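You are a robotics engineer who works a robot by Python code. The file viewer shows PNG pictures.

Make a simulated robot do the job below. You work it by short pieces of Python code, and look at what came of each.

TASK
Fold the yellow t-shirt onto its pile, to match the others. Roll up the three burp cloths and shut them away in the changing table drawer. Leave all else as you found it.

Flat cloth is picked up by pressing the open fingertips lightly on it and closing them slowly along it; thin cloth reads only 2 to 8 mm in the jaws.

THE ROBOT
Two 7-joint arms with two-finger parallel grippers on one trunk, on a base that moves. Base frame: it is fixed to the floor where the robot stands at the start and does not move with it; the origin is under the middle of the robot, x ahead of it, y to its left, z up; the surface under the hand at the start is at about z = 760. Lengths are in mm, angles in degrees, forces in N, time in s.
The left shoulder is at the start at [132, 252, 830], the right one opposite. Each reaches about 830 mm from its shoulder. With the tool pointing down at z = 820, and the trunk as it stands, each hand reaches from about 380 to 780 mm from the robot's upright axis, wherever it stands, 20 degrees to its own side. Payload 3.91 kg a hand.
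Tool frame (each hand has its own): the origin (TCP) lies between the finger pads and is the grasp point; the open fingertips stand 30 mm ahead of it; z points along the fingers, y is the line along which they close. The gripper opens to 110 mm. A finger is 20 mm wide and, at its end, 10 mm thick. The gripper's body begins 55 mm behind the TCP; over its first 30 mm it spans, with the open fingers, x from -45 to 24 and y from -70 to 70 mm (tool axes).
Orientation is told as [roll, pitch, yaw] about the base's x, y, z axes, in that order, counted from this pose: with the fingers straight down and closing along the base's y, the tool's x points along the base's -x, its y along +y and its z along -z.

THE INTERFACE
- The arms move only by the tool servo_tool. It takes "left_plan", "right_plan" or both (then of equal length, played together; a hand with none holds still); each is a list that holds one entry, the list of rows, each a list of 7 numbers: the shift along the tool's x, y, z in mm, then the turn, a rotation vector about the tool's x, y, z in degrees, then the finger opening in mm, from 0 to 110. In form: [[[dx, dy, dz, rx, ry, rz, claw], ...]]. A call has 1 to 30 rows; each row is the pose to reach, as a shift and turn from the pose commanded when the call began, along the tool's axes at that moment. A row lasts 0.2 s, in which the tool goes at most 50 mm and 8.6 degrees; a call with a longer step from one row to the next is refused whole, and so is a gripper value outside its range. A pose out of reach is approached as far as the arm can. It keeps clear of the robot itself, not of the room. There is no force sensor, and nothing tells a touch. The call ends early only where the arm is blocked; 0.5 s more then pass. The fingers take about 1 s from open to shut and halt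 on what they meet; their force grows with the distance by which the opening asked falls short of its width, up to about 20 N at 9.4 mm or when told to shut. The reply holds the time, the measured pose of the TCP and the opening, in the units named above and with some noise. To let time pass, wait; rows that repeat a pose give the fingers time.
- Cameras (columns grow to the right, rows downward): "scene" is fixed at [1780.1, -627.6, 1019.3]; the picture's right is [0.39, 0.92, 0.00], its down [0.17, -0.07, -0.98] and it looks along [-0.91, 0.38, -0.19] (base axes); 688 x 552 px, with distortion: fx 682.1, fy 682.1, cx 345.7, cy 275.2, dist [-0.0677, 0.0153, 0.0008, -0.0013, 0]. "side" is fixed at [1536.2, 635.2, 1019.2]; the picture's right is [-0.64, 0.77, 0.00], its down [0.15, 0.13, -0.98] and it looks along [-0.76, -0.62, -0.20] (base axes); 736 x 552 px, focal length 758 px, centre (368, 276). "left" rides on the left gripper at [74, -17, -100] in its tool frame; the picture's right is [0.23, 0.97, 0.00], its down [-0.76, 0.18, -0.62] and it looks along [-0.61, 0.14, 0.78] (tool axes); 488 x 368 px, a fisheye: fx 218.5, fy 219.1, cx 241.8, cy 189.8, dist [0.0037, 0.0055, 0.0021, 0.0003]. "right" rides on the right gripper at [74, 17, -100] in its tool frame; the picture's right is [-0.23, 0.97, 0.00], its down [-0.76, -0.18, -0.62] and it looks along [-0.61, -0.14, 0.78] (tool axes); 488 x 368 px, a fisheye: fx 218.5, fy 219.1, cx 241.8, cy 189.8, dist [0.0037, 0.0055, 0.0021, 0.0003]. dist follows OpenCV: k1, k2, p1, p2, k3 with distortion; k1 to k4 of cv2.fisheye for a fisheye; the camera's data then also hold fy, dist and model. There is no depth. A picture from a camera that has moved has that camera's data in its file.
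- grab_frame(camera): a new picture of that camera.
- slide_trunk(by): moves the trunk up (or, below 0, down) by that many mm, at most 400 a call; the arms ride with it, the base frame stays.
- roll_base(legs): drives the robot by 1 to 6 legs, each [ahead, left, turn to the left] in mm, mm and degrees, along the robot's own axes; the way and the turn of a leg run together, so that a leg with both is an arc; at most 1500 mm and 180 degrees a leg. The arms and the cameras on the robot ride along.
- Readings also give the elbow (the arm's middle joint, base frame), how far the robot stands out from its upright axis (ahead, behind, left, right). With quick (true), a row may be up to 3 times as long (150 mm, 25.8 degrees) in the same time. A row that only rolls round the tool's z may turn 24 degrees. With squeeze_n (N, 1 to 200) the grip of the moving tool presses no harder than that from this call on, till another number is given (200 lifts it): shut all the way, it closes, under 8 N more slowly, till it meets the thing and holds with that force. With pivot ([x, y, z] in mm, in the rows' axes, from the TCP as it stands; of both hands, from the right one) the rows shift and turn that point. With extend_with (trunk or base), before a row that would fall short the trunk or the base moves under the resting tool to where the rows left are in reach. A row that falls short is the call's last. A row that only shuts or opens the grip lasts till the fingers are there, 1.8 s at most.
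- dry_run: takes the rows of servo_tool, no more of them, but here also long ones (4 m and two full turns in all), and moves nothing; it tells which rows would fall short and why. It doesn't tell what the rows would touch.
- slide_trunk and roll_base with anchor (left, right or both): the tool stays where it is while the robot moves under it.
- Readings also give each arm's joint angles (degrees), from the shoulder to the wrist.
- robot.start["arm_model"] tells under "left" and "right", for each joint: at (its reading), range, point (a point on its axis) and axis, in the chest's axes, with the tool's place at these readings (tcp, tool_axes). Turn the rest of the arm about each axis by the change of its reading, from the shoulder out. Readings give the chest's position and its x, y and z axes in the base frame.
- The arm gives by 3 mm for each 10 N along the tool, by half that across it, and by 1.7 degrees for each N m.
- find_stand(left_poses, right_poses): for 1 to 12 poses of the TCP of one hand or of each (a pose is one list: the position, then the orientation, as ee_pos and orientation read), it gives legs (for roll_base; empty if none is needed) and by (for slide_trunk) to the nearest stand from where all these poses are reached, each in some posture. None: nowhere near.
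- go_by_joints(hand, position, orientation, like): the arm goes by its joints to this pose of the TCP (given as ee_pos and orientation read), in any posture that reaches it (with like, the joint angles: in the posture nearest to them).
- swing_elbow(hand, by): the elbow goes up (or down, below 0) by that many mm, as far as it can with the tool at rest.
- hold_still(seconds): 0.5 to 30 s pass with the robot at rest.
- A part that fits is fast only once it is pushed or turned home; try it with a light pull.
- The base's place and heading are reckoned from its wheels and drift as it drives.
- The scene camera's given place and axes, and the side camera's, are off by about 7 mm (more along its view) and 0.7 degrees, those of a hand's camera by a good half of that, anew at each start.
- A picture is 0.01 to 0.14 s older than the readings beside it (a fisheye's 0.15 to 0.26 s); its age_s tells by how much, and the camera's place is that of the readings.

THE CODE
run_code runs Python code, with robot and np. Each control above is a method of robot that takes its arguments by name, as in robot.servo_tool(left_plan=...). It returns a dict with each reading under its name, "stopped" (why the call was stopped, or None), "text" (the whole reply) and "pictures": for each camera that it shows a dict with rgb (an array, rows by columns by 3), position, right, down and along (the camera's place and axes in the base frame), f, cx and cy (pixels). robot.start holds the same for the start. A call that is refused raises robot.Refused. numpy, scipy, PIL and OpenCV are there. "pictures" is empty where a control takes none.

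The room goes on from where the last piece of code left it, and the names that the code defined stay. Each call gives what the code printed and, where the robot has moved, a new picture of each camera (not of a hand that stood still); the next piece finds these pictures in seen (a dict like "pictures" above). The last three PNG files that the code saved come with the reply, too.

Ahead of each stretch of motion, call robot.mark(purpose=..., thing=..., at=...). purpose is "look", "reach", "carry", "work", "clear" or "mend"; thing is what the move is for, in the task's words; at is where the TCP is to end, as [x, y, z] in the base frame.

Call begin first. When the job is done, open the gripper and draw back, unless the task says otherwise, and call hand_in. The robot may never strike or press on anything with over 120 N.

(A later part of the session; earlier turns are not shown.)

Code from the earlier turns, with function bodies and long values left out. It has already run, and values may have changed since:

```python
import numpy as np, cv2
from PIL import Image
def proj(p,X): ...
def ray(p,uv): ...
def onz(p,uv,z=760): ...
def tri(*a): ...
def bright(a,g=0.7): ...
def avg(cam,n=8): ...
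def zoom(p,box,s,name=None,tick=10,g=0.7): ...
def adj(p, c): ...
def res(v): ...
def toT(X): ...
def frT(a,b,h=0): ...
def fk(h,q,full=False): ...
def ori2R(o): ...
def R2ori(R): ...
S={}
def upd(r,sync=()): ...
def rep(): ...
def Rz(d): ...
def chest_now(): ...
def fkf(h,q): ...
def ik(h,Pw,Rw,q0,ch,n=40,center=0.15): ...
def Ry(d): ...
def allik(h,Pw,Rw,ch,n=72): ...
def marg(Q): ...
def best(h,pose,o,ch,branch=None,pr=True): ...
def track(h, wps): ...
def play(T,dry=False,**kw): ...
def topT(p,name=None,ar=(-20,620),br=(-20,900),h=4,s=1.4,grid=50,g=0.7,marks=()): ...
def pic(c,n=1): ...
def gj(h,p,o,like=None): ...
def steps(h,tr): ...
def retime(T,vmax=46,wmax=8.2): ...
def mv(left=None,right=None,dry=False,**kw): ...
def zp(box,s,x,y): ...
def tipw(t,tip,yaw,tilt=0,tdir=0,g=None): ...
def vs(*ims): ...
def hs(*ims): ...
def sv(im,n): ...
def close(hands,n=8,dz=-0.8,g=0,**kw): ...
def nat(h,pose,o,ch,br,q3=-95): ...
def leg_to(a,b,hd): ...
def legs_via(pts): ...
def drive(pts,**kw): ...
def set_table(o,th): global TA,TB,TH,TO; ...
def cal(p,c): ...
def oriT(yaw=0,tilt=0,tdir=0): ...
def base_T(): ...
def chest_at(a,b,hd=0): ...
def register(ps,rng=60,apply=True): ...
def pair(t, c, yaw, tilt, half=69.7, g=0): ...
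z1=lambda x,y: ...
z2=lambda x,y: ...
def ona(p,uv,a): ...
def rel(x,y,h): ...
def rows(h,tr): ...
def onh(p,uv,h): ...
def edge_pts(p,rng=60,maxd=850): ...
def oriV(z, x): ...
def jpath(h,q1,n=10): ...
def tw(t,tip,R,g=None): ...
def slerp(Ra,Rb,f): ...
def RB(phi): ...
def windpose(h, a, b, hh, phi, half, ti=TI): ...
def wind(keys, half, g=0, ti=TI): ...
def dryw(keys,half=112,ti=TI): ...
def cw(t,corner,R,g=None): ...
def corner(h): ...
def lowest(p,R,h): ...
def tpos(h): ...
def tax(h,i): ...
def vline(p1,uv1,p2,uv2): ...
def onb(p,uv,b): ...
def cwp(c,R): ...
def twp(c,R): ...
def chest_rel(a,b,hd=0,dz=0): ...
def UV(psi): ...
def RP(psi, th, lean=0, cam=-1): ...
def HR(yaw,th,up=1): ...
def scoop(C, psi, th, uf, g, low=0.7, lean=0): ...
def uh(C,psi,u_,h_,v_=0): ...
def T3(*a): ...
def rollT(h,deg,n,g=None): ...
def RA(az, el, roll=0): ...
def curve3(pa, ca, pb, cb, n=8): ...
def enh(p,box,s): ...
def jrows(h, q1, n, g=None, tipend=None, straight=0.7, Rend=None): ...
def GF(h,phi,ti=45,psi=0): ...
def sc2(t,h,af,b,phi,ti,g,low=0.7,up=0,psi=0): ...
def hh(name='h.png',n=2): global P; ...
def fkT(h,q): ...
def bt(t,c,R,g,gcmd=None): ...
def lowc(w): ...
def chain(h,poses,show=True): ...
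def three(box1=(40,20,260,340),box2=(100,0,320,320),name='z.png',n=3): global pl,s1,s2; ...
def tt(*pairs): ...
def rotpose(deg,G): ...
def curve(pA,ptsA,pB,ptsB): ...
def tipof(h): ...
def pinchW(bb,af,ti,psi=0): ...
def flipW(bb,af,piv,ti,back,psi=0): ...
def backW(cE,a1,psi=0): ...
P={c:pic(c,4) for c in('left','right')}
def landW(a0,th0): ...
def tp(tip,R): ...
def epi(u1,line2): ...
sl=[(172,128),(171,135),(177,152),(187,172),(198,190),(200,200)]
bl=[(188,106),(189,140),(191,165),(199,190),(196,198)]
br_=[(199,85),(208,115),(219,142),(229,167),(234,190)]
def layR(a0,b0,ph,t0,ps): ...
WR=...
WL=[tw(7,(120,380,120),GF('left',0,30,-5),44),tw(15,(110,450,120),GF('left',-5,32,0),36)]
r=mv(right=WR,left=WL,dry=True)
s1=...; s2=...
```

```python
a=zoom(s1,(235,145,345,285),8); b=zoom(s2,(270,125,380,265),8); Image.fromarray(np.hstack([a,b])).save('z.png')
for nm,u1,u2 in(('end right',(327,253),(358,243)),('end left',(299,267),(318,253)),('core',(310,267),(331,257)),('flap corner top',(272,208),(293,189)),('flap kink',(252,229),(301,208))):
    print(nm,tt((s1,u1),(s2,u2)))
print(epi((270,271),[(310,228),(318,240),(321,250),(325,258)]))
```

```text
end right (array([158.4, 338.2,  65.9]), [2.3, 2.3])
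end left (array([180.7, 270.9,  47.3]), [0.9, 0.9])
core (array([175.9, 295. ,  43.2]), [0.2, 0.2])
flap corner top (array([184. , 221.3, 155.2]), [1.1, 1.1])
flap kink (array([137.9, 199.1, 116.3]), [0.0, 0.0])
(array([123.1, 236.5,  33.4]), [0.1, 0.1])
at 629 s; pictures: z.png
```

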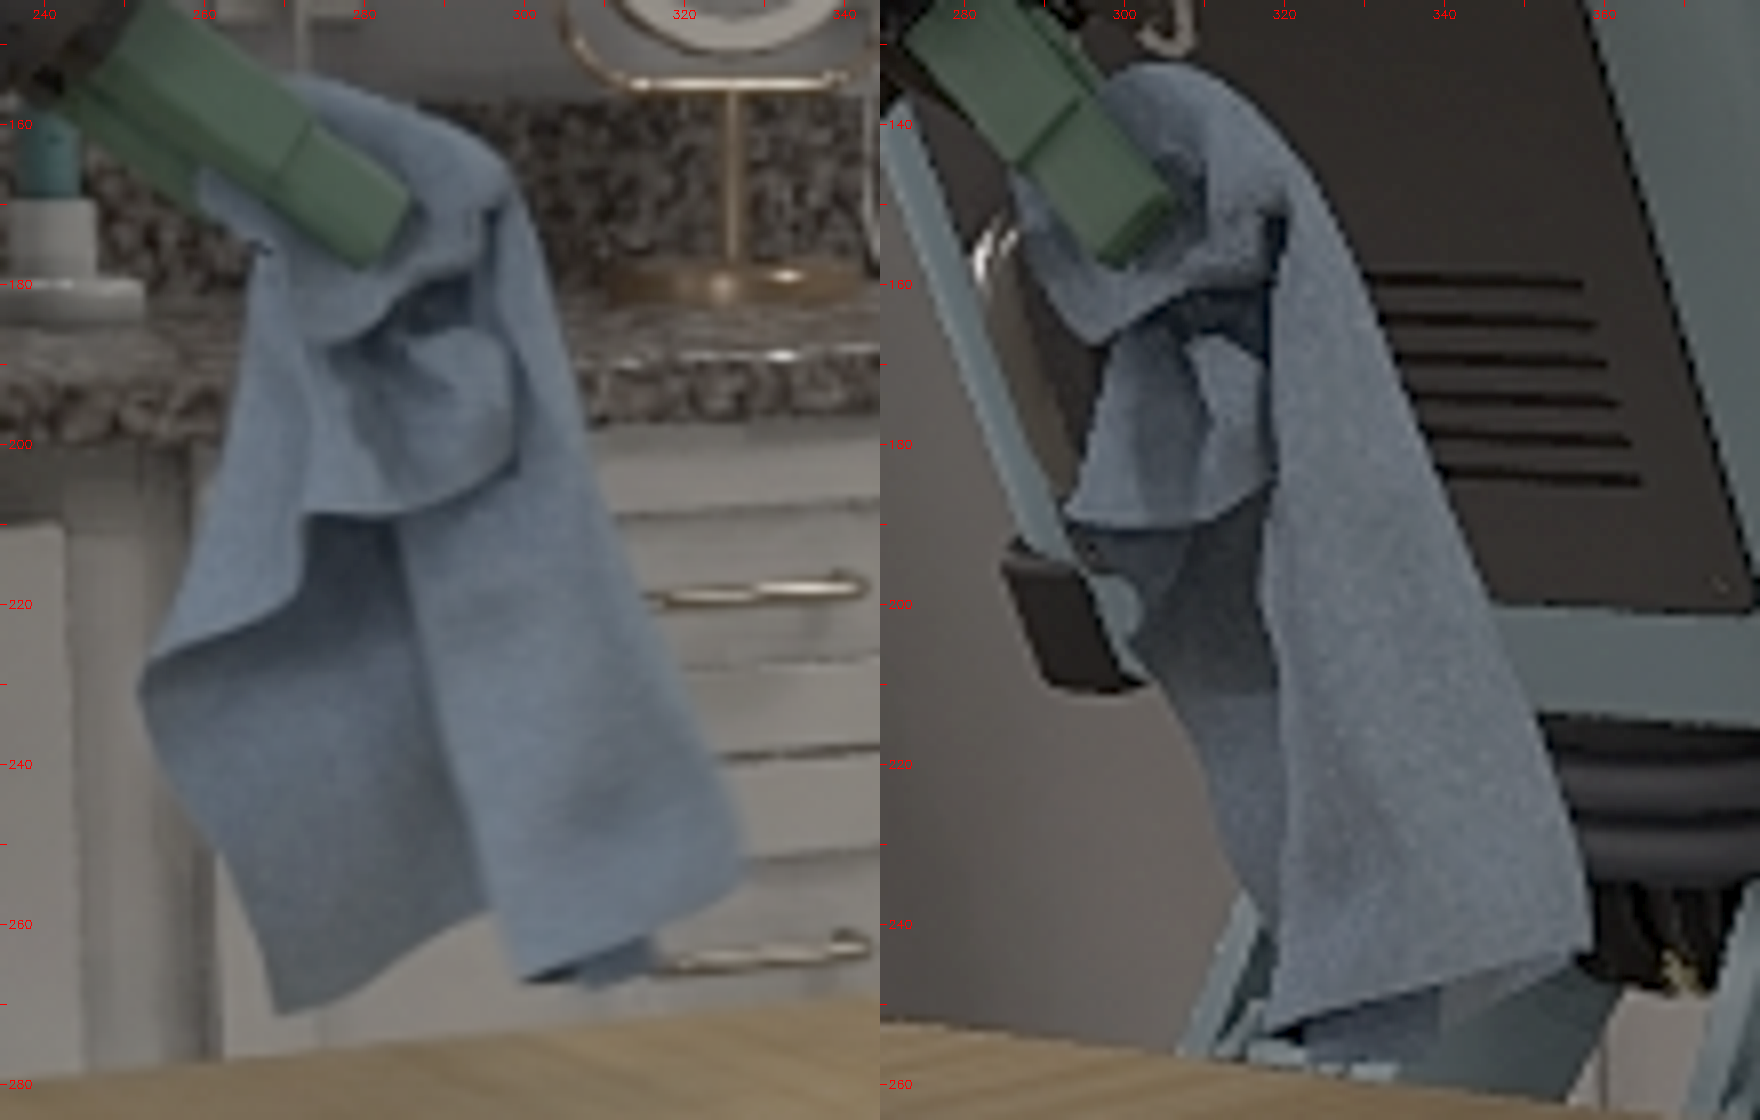

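```python
import time; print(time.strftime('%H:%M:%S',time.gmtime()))
for h in('left','right'):
    m=robot.start['arm_model'][h]
    print(h,[ (j['range']) for j in (m['joints'] if 'joints' in m else [])] or m)
ch=chest_now()
for ph in(0,90,180,270,360,388):
    for h in('left','right'):
        p,R=windpose(h,205,10,325,ph,118,58)
        print(ph,h,[ (br,) + tuple(nat(h,p,R,ch,br)) for br in '+-'] if True else '')
for k in('Ka','Kb','K2','K3'):
    print(k,globals().get(k))
```

```text
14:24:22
left {'at': [161.31, 19.15, -72.05, 88.56, -63.11, 115.16, -100.34], 'range': [[-66.0, 170.0], [-23.0, 147.0], [-147.0, 147.0], [2.0, 144.0], [-164.0, 164.0], [-115.0, 115.0], [-172.0, 172.0]], 'point': [[20.0, 182.0, 0.0], [20.0, 252.0, 0.0], [50.2, 284.8, 89.3], [115.0, 334.2, 309.6], [106.1, 257.2, 377.1], [67.6, 71.3, 464.2], [106.4, 71.3, 425.3]], 'axis': [[0.0, -1.0, 0.0], [-0.9473, 0.0, 0.3204], [-0.3027, -0.3281, -0.8948], [0.9336, -0.2911, -0.209], [0.1843, 0.8902, -0.4167], [0.6964, 0.1809, 0.6945], [-0.7061, 0.0001, 0.7081]], 'slides': [False, False, False, False, False, False, False], 'tcp': [201.7, 71.3, 329.7], 'tool_axes': [[-0.7081, -0.0015, -0.7061], [-0.001, 1.0, -0.0011], [0.7061, -0.0001, -0.7081]]}
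right {'at': [29.6, 138.46, 44.42, 89.91, 138.34, -105.06, 32.79], 'range': [[-66.0, 170.0], [-23.0, 147.0], [-147.0, 147.0], [2.0, 144.0], [-164.0, 164.0], [-115.0, 115.0], [-172.0, 172.0]], 'point': [[20.0, -182.0, 0.0], [20.0, -252.0, 0.0], [-16.9, -318.2, 65.0], [-91.3, -457.0, 239.3], [-63.9, -425.5, 333.2], [17.8, -316.3, 491.4], [56.6, -316.3, 452.5]], 'axis': [[0.0, -1.0, 0.0], [-0.8695, 0.0, -0.4939], [-0.3697, -0.6632, 0.6508], [-0.8425, 0.5346, 0.0661], [0.3911, 0.5228, 0.7574], [0.3833, -0.8407, 0.3824], [0.7063, 0.0, -0.7079]], 'slides': [False, False, False, False, False, False, False], 'tcp': [152.0, -316.3, 356.9], 'tool_axes': [[-0.7079, 0.0001, -0.7063], [0.0001, 1.0, 0.0001], [0.7063, 0.0, -0.7079]]}
Traceback (most recent call last):
  File "code244", line 10, in <module>
    print(ph,h,[ (br,) + tuple(nat(h,p,R,ch,br)) for br in '+-'] if True else '')
                               ~~~^^^^^^^^^^^^^
  File "code33", line 6, in nat
    return Q[i].round().astype(int).tolist(),int(marg(Q)[i])
                                                 ~~~~^^^
  File "code12", line 22, in marg
    def marg(Q): return np.minimum(Q-RG[:,0],RG[:,1]-Q).min(1)
                                   ~^~~~~~~~
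ValueError: operands could not be broadcast together with shapes (180,7) (3,)
at 629 s; pictures: none, as the robot has not moved
```

```python
RG=np.array(robot.start['arm_model']['left']['range'],float)
for ph in(0,45,90,135,180,225,270,315,360,388):
    for h in('left','right'):
        p,R=windpose(h,205,10,325,ph,118,58)
        o=[]
        for br in '+-':
            try: o.append(nat(h,p,R,ch,br))
            except Exception as e: o.append(None)
        print(ph,h,o)
for k in('Ka','Kb','K2','K3'):
    print(k,globals().get(k))
```

```text
0 left [([128, 59, -94, 93, -33, 64, -66], 42), ([128, 59, -94, 93, 147, -64, 114], 17)]
0 right [([128, 43, -95, 97, -40, 48, -52], 42), ([128, 43, -95, 97, 140, -48, 128], 23)]
45 left [([123, 46, -95, 70, -18, 90, -40], 24), ([123, 46, -95, 70, 162, -90, 140], 1)]
45 right [([122, 32, -94, 74, -18, 74, -33], 41), ([122, 32, -94, 74, 162, -74, 147], 2)]
90 left [([114, 38, -96, 56, 1, 104, -8], 10), ([114, 38, -96, 56, -179, -104, 172], -15)]
90 right [([114, 26, -94, 61, 0, 88, -6], 27), ([114, 26, -94, 61, -180, -88, 174], -15)]
135 left [([105, 43, -94, 64, 18, 97, 27], 18), ([105, 43, -94, 64, -162, -97, -153], 2)]
135 right [([106, 30, -95, 69, 20, 81, 22], 34), ([106, 30, -95, 69, -160, -81, -158], 3)]
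180 left [([101, 55, -96, 87, 34, 74, 55], 40), ([101, 55, -96, 87, -146, -74, -125], 18)]
180 right [([101, 40, -96, 90, 41, 59, 43], 51), ([101, 40, -96, 90, -139, -59, -137], 24)]
225 left [([100, 68, -93, 109, 45, 44, 84], 35), ([100, 68, -93, 109, -135, -44, -96], 29)]
225 right [([101, 49, -94, 112, 72, 33, 52], 31), ([101, 49, -94, 112, -108, -33, -128], 31)]
270 left [([113, 75, -95, 120, 23, 15, 151], 21), ([113, 75, -95, 120, -157, -15, -29], 7)]
270 right [([111, 54, -93, 124, 152, 13, 21], 11), ([111, 54, -93, 124, -28, -13, -159], 12)]
315 left [([126, 71, -95, 113, -43, 33, -97], 30), ([126, 71, -95, 113, 137, -33, 83], 26)]
315 right [([126, 51, -95, 117, -83, 21, -51], 26), ([126, 51, -95, 117, 97, -21, 129], 26)]
360 left [([128, 59, -94, 93, -33, 64, -66], 42), ([128, 59, -94, 93, 147, -64, 114], 17)]
360 right [([128, 43, -95, 97, -40, 48, -52], 42), ([128, 43, -95, 97, 140, -48, 128], 23)]
388 left [([126, 50, -96, 78, -23, 81, -51], 34), ([126, 50, -96, 78, 157, -81, 129], 7)]
388 right [([125, 36, -94, 82, -26, 65, -42], 45), ([125, 36, -94, 82, 154, -65, 138], 9)]
Ka [(0, 205, 10, 325, 0), (4, 202, 7, 321, 14), (11, 190, -8, 305, 60)]
Kb [(0, 190, -8, 305, 60), (2, 186, -11, 300, 72), (11, 164, -30, 274, 138), (19, 130, -48, 257, 200)]
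K2 [(0, 130, -48, 257, 200), (3, 121, -51, 254, 215), (10, 114, -50, 248, 268), (19, 164, 10, 224, 338), (26, 195, 80, 202, 388)]
K3 [(0, 195, 80, 202, 388), (5, 228, 128, 218, 387), (9, 250, 153, 200, 386), (12, 224, 156, 160, 386), (16, 174, 156, 110, 386), (20, 126, 156, 63, 386), (24, 84, 156, 23, 386)]
at 629 s; pictures: none, as the robot has not moved
```

```python
RE=GF('right',0,38,0)
robot.mark(purpose='mend',thing='blue burp cloth',at=(frT(180,56,11)-30*RE[:,2]).tolist())
WR=[tw(4,(180,238,172),GF('right',-10,48,0),0),tw(9,(184,178,130),GF('right',0,42,-4),0),tw(14,(186,122,84),GF('right',3,36,-4),0),tw(18,(184,84,44),GF('right',2,35,-2),0),tw(22,(180,56,11),RE,0)]
WL=[tw(10,(130,440,120),GF('left',-3,32,0),36),tw(22,(160,360,125),GF('left',0,32,0),36)]
r=mv(right=WR,left=WL,dry=True)
if 'every row' in r['text']:
    mv(right=WR,left=WL); rep()
    s1=pic('scene',4); s2=pic('side',4); hh()
    a=zoom(s1,(160,220,350,320),5); b=zoom(s2,(200,200,390,300),5)
    c=topT(P['left'],ar=(20,280),br=(0,380),h=10,s=2.5); d=topT(P['right'],ar=(20,280),br=(0,380),h=10,s=2.5)
    Image.fromarray(np.vstack([np.hstack([a,b]),np.hstack([c,d])])).save('z.png')
```

```text
left rows 22 max step 9.6 mm 0.3 deg
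right rows 22 max step 17.0 mm 3.1 deg
every row is in reach
left T [161.1 374.1 151.7] cmd [160.  375.9 150.4] ori [0.8, 31.3, 91.2] open 37.0 q [88, 73, -64, 84, 113, -84, 98] elb [-145.  497.  332.]
right T [179.6  39.1  36.5] cmd [180.   37.5  34.6] ori [0.1, 38.2, -88.8] open 5.5 q [101, 10, -101, 78, 96, -38, 150] elb [  59. -346.  280.]
t 634.2 stopped None base [159.1, -659.4, 1.0] chest [204.0, -658.9, 1146.3] trunk [-401.0, 114.0] out [559.0, 291.0, 634.0, 352.0]
at 634 s; pictures: scene, right, left, side, h.png, z.png
```

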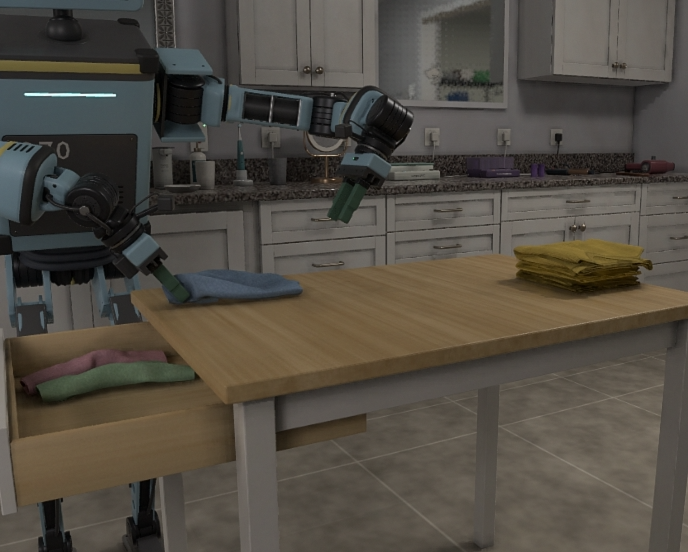

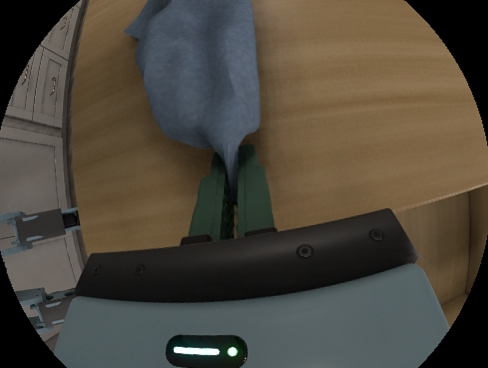

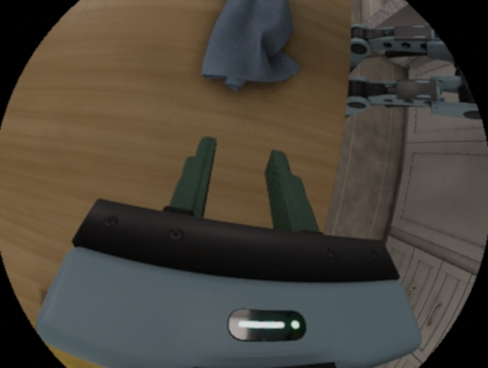

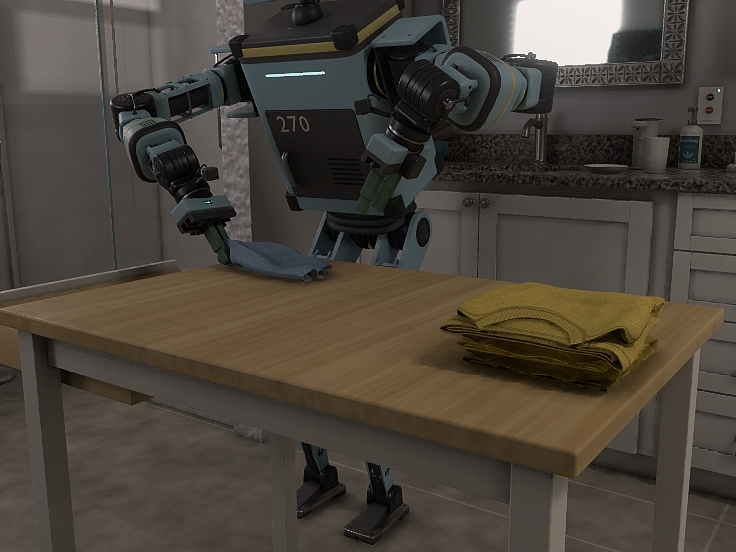

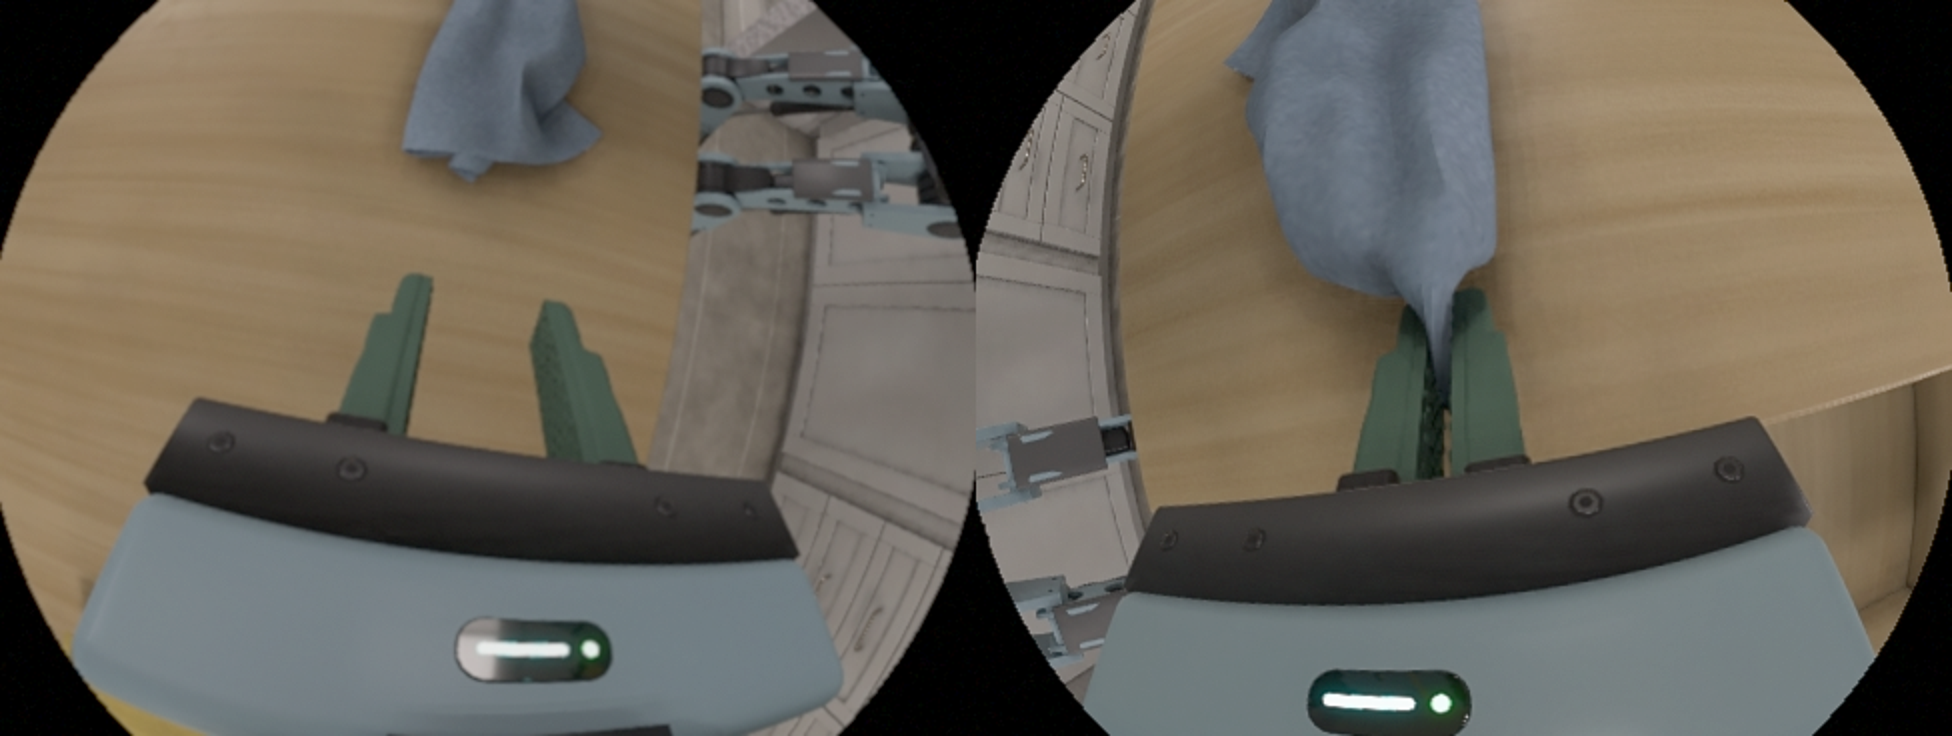

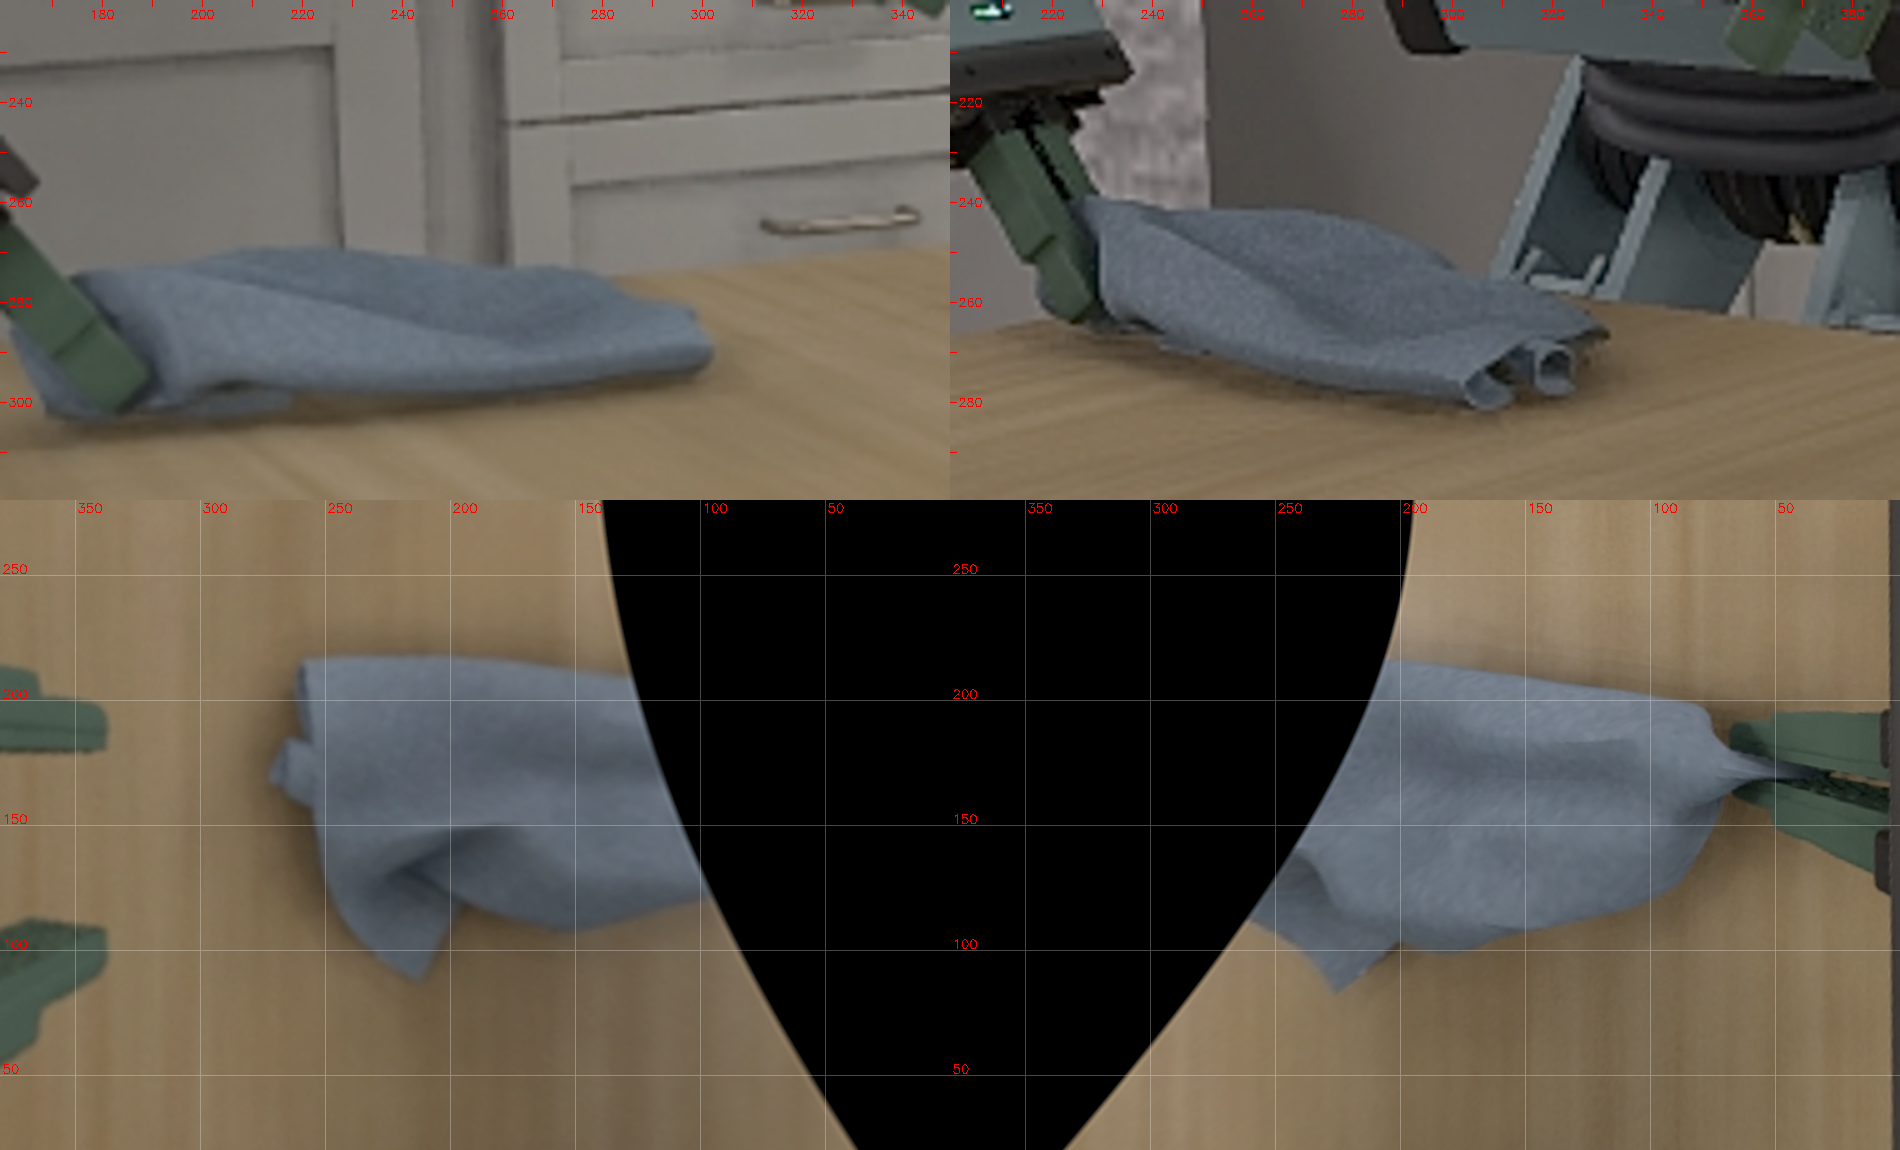

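```python
s2=pic('side',10); s1=pic('scene',10); pl=pic('left',8)
a=zoom(s2,(285,245,345,295),16); b=zoom(pl,(190,30,310,100),8)
Image.fromarray(np.hstack([a,np.vstack([b,np.zeros((a.shape[0]-b.shape[0],b.shape[1],3),np.uint8)])])).save('z.png')
a=zoom(s1,(155,255,255,315),9); b=zoom(s2,(205,225,305,285),9); Image.fromarray(np.hstack([a,b])).save('y.png')
print(tt((s2,(320,273)),(pl,(235,86))), tt((s2,(303,277)),(pl,(202,75))), tt((s2,(331,266)),(pl,(300,67))))
```

```text
(array([170.1, 266.5,  11.4]), [0.4, 0.4]) (array([212.6, 261.7,  11.6]), [1.7, 1.7]) (array([ 84.9, 216.9,   6.7]), [5.2, 5.2])
at 634 s; pictures: z.png, y.png
```

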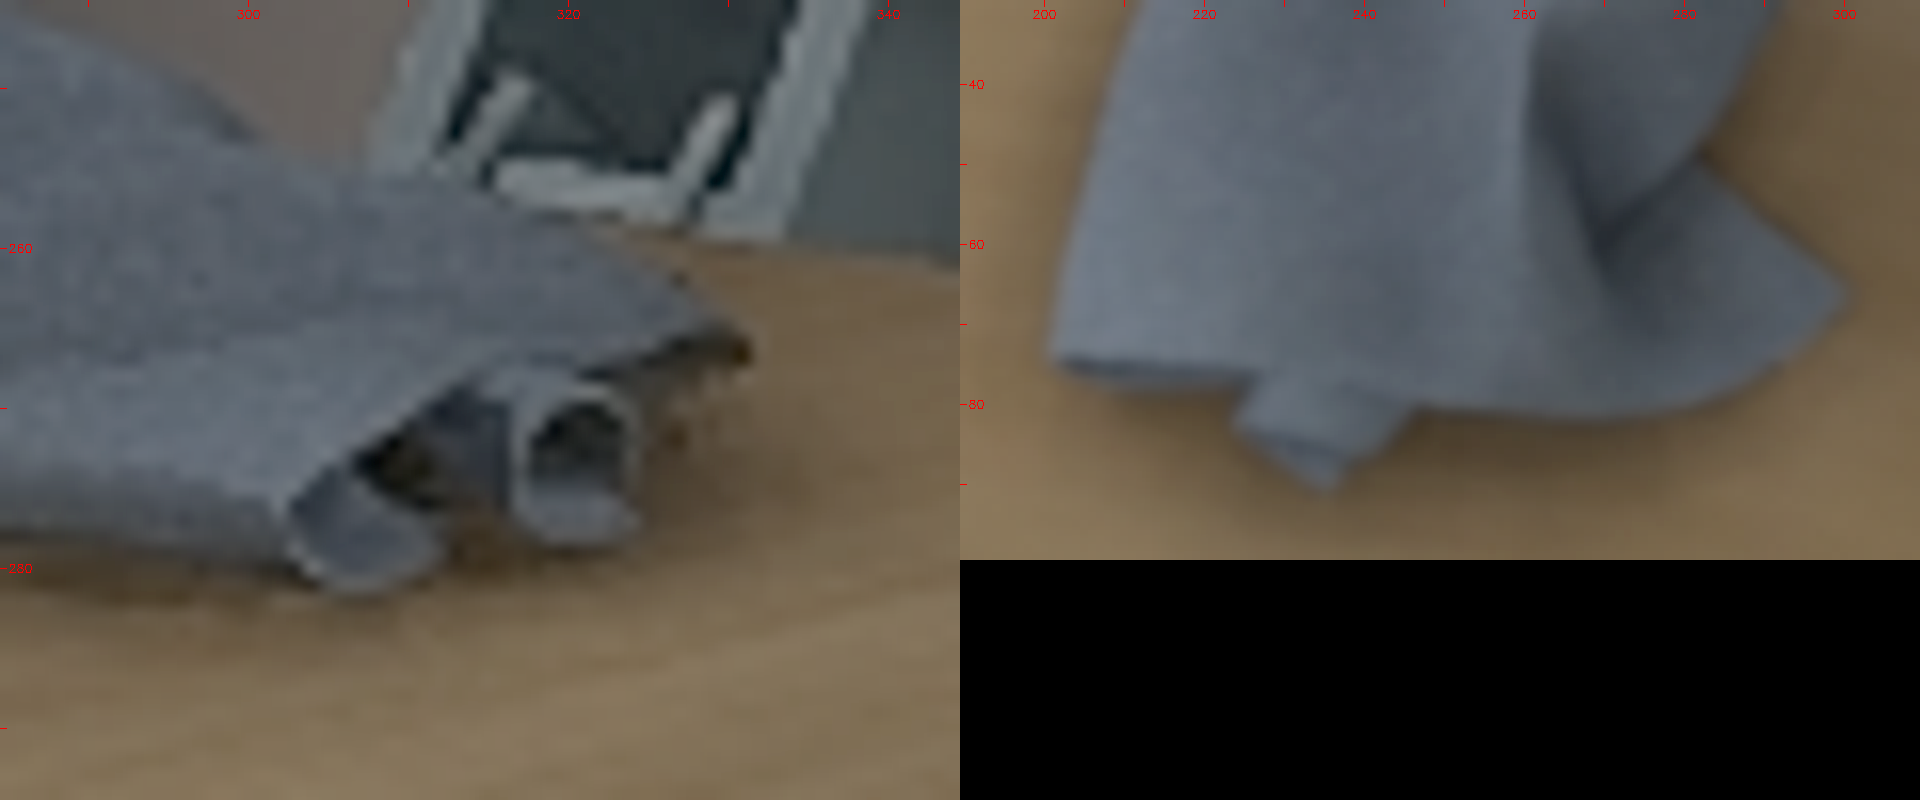

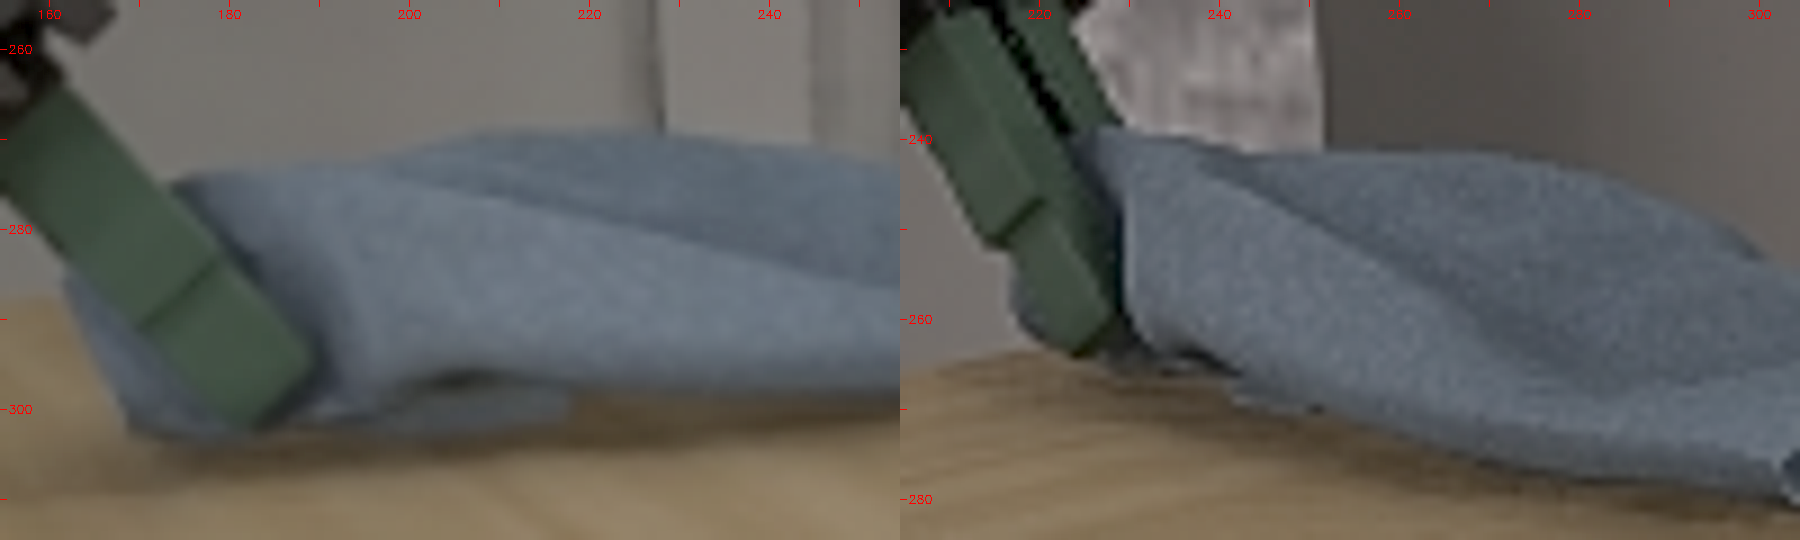

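```python
import linecache,re
ks=sorted([k for k in linecache.cache if re.fullmatch(r'code\d+',k)],key=lambda k:int(k[4:]))
src={k:''.join(linecache.cache[k][2]) for k in ks}
WR=[tw(3,(180,56,11),RE,34),tw(6,(180,40,40),GF('right',0,39,0),42),tw(11,(180,10,135),GF('right',0,44,0),46)]
WL=[tw(11,(172,345,175),GF('left',0,44,0),50)]
robot.mark(purpose='mend',thing='blue burp cloth',at=frT(*WR[-1][1]).tolist())
mv(right=WR,left=WL); rep(); hh(n=3)
c=topT(P['left'],ar=(20,280),br=(0,380),h=12,s=2.5); d=topT(P['right'],ar=(20,280),br=(0,380),h=12,s=2.5)
s1=pic('scene',4); s2=pic('side',4); a=zoom(s1,(140,220,330,320),5); b=zoom(s2,(190,200,380,300),5)
Image.fromarray(np.vstack([np.hstack([a,b]),np.hstack([c,d])])).save('z.png')
```

```text
left T [175.2 363.8 197.2] cmd [172.  365.8 196.6] ori [0.8, 43.5, 91.5] open 50.4 q [89, 70, -60, 78, 124, -88, 96] elb [-132.  492.  331.]
right T [177.7 -10.8 156.1] cmd [180.  -10.8 156.6] ori [0.7, 44.1, -88.4] open 45.7 q [109, 24, -94, 95, 101, -42, 152] elb [  56. -421.  333.]
t 637.0 stopped None base [159.2, -659.4, 1.0] chest [205.8, -657.8, 1148.5] trunk [-401.0, 114.0] out [557.0, 290.0, 647.0, 422.0]
at 637 s; pictures: scene, right, left, side, h.png, z.png
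```

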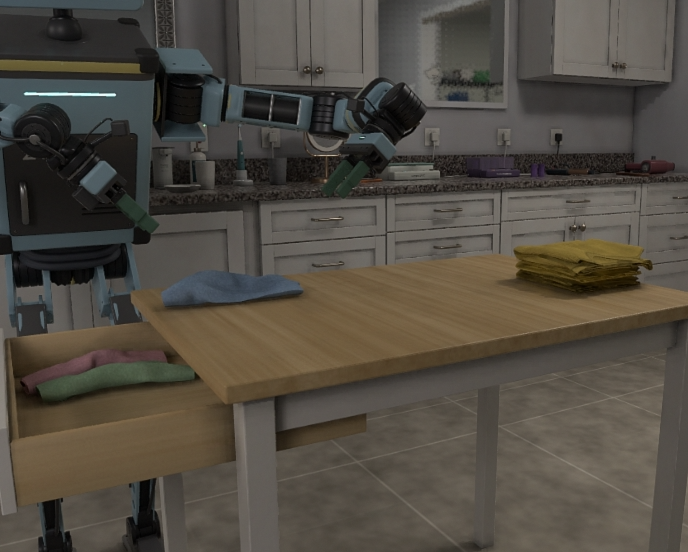

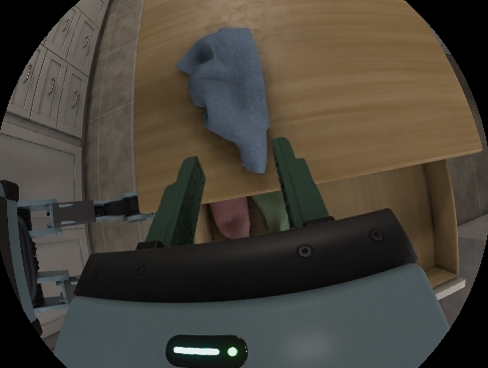

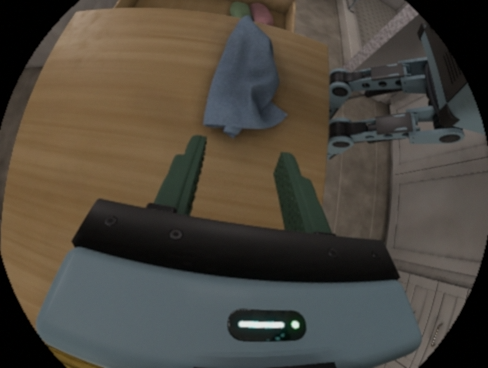

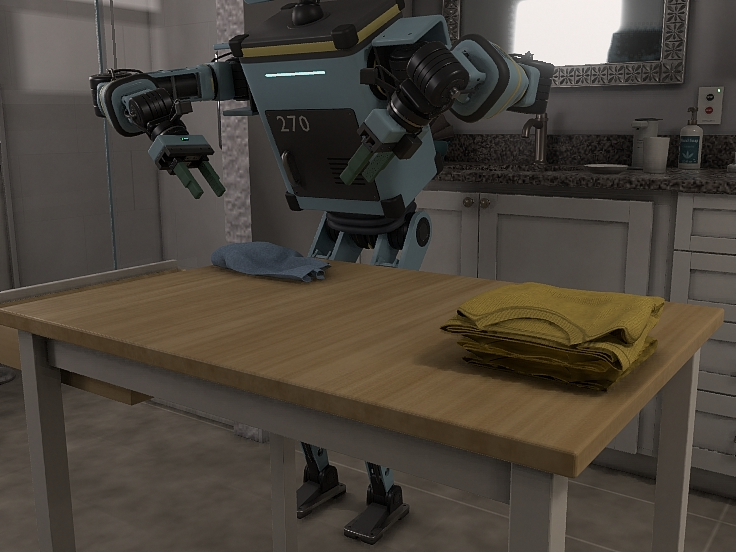

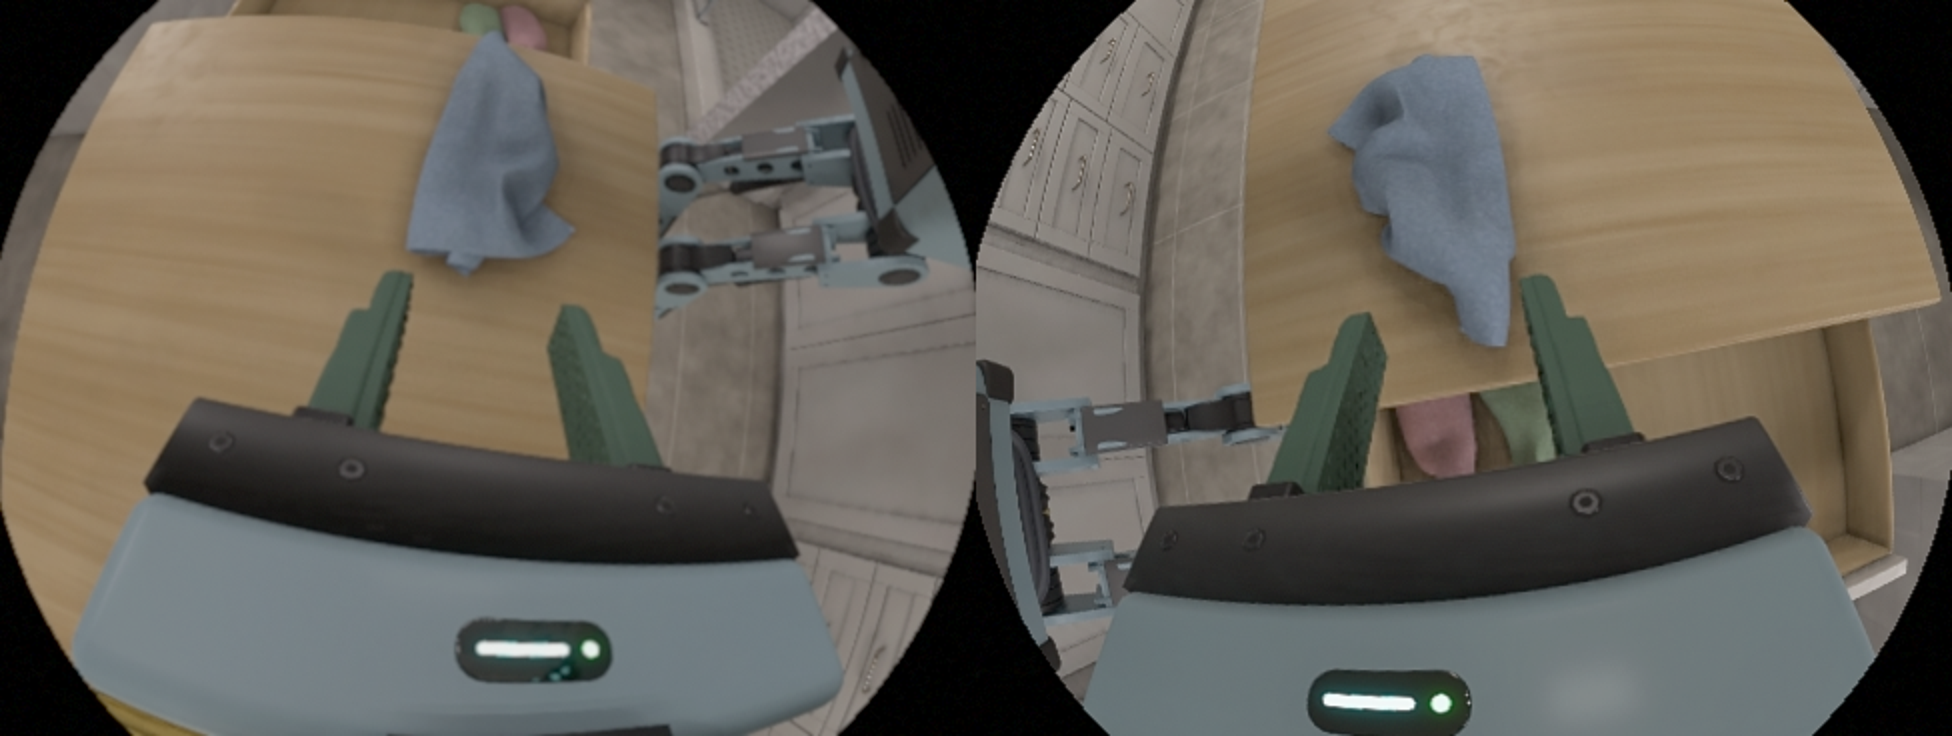

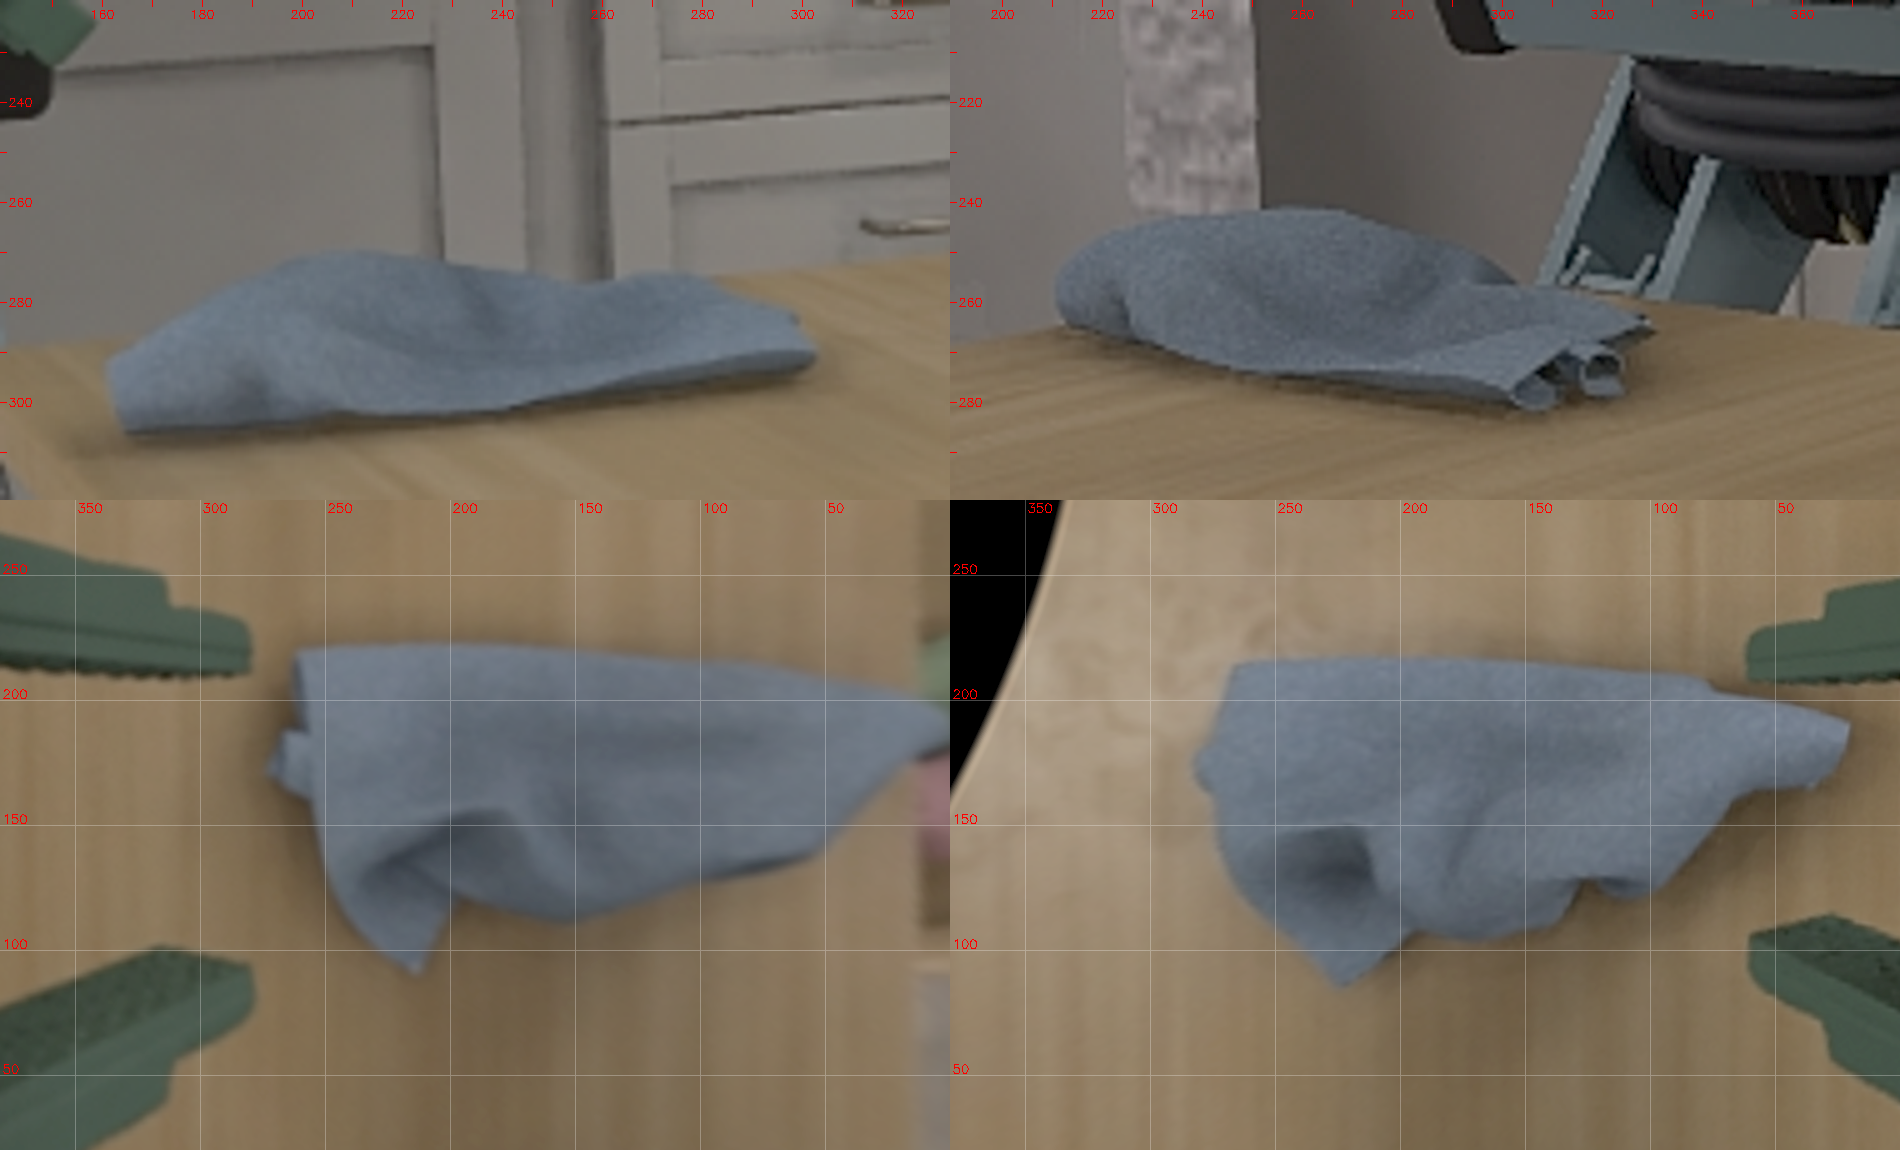

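```python
ch=chest_now(); tipE={'left':(184,296,90),'right':(182,-2,85)}; RU={h:GF(h,0,48,0) for h in tipE}; TU={}
for h in tipE:
    q0=np.array(S[h+'_joint angles']); q1=nat(h,tw(0,tipE[h],RU[h])[1],RU[h],ch,'+',q0[2]); print(h,q0.round(),q1)
    n=44; T0=jrows(h,q1[0],n,g={'left':76,'right':52}[h],tipend=tipE[h],straight=0.55,Rend=RU[h]); f=np.arange(1,n+1)/n
    TU[h]=[(p+np.array([0,0,35*np.sin(np.pi*x**1.3)]),R,g) for (p,R,g),x in zip(T0,f)]
    print([(toT(p).round().astype(int).tolist(),int(lowest(p,R,h)[0][2])) for p,R,g in TU[h][::4]])
TUr=retime(dict(TU)); r=play(dict(TUr),dry=True)
```

```text
left [ 89.  70. -60.  78. 124. -88.  96.] ([79, 65, -61, 77, -54, 77, -91], 37)
[([176, 367, 194], 164), ([190, 376, 188], 154), ([206, 387, 187], 155), ([223, 398, 194], 161), ([238, 402, 208], 172), ([247, 393, 223], 147), ([247, 370, 228], 160), ([238, 344, 217], 149), ([224, 325, 193], 144), ([209, 316, 163], 138), ([194, 315, 132], 106)]
right [109.  24. -94.  95. 101. -42. 152.] ([100, 26, -93, 92, -78, 38, -38], 48)
[([183, -11, 157], 127), ([193, -11, 162], 130), ([203, -11, 171], 141), ([211, -10, 182], 148), ([213, -7, 194], 153), ([209, -5, 201], 127), ([200, -3, 200], 122), ([190, -3, 189], 133), ([184, -7, 170], 122), ([180, -12, 147], 119), ([180, -19, 123], 95)]
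left rows 50 max step 8.8 mm 8.2 deg
right rows 50 max step 6.3 mm 8.2 deg
left hand would fall short: row 26, 27, 28, 29, 30 (row 26: joint 3, 5 at its end (1 is at the shoulder); short by 4.0 mm and 4.0 degrees; another posture of the arm reaches the last pose; with extend_with the robot looks for a place from which the rows are in reach)
at 637 s; pictures: scene, side
```

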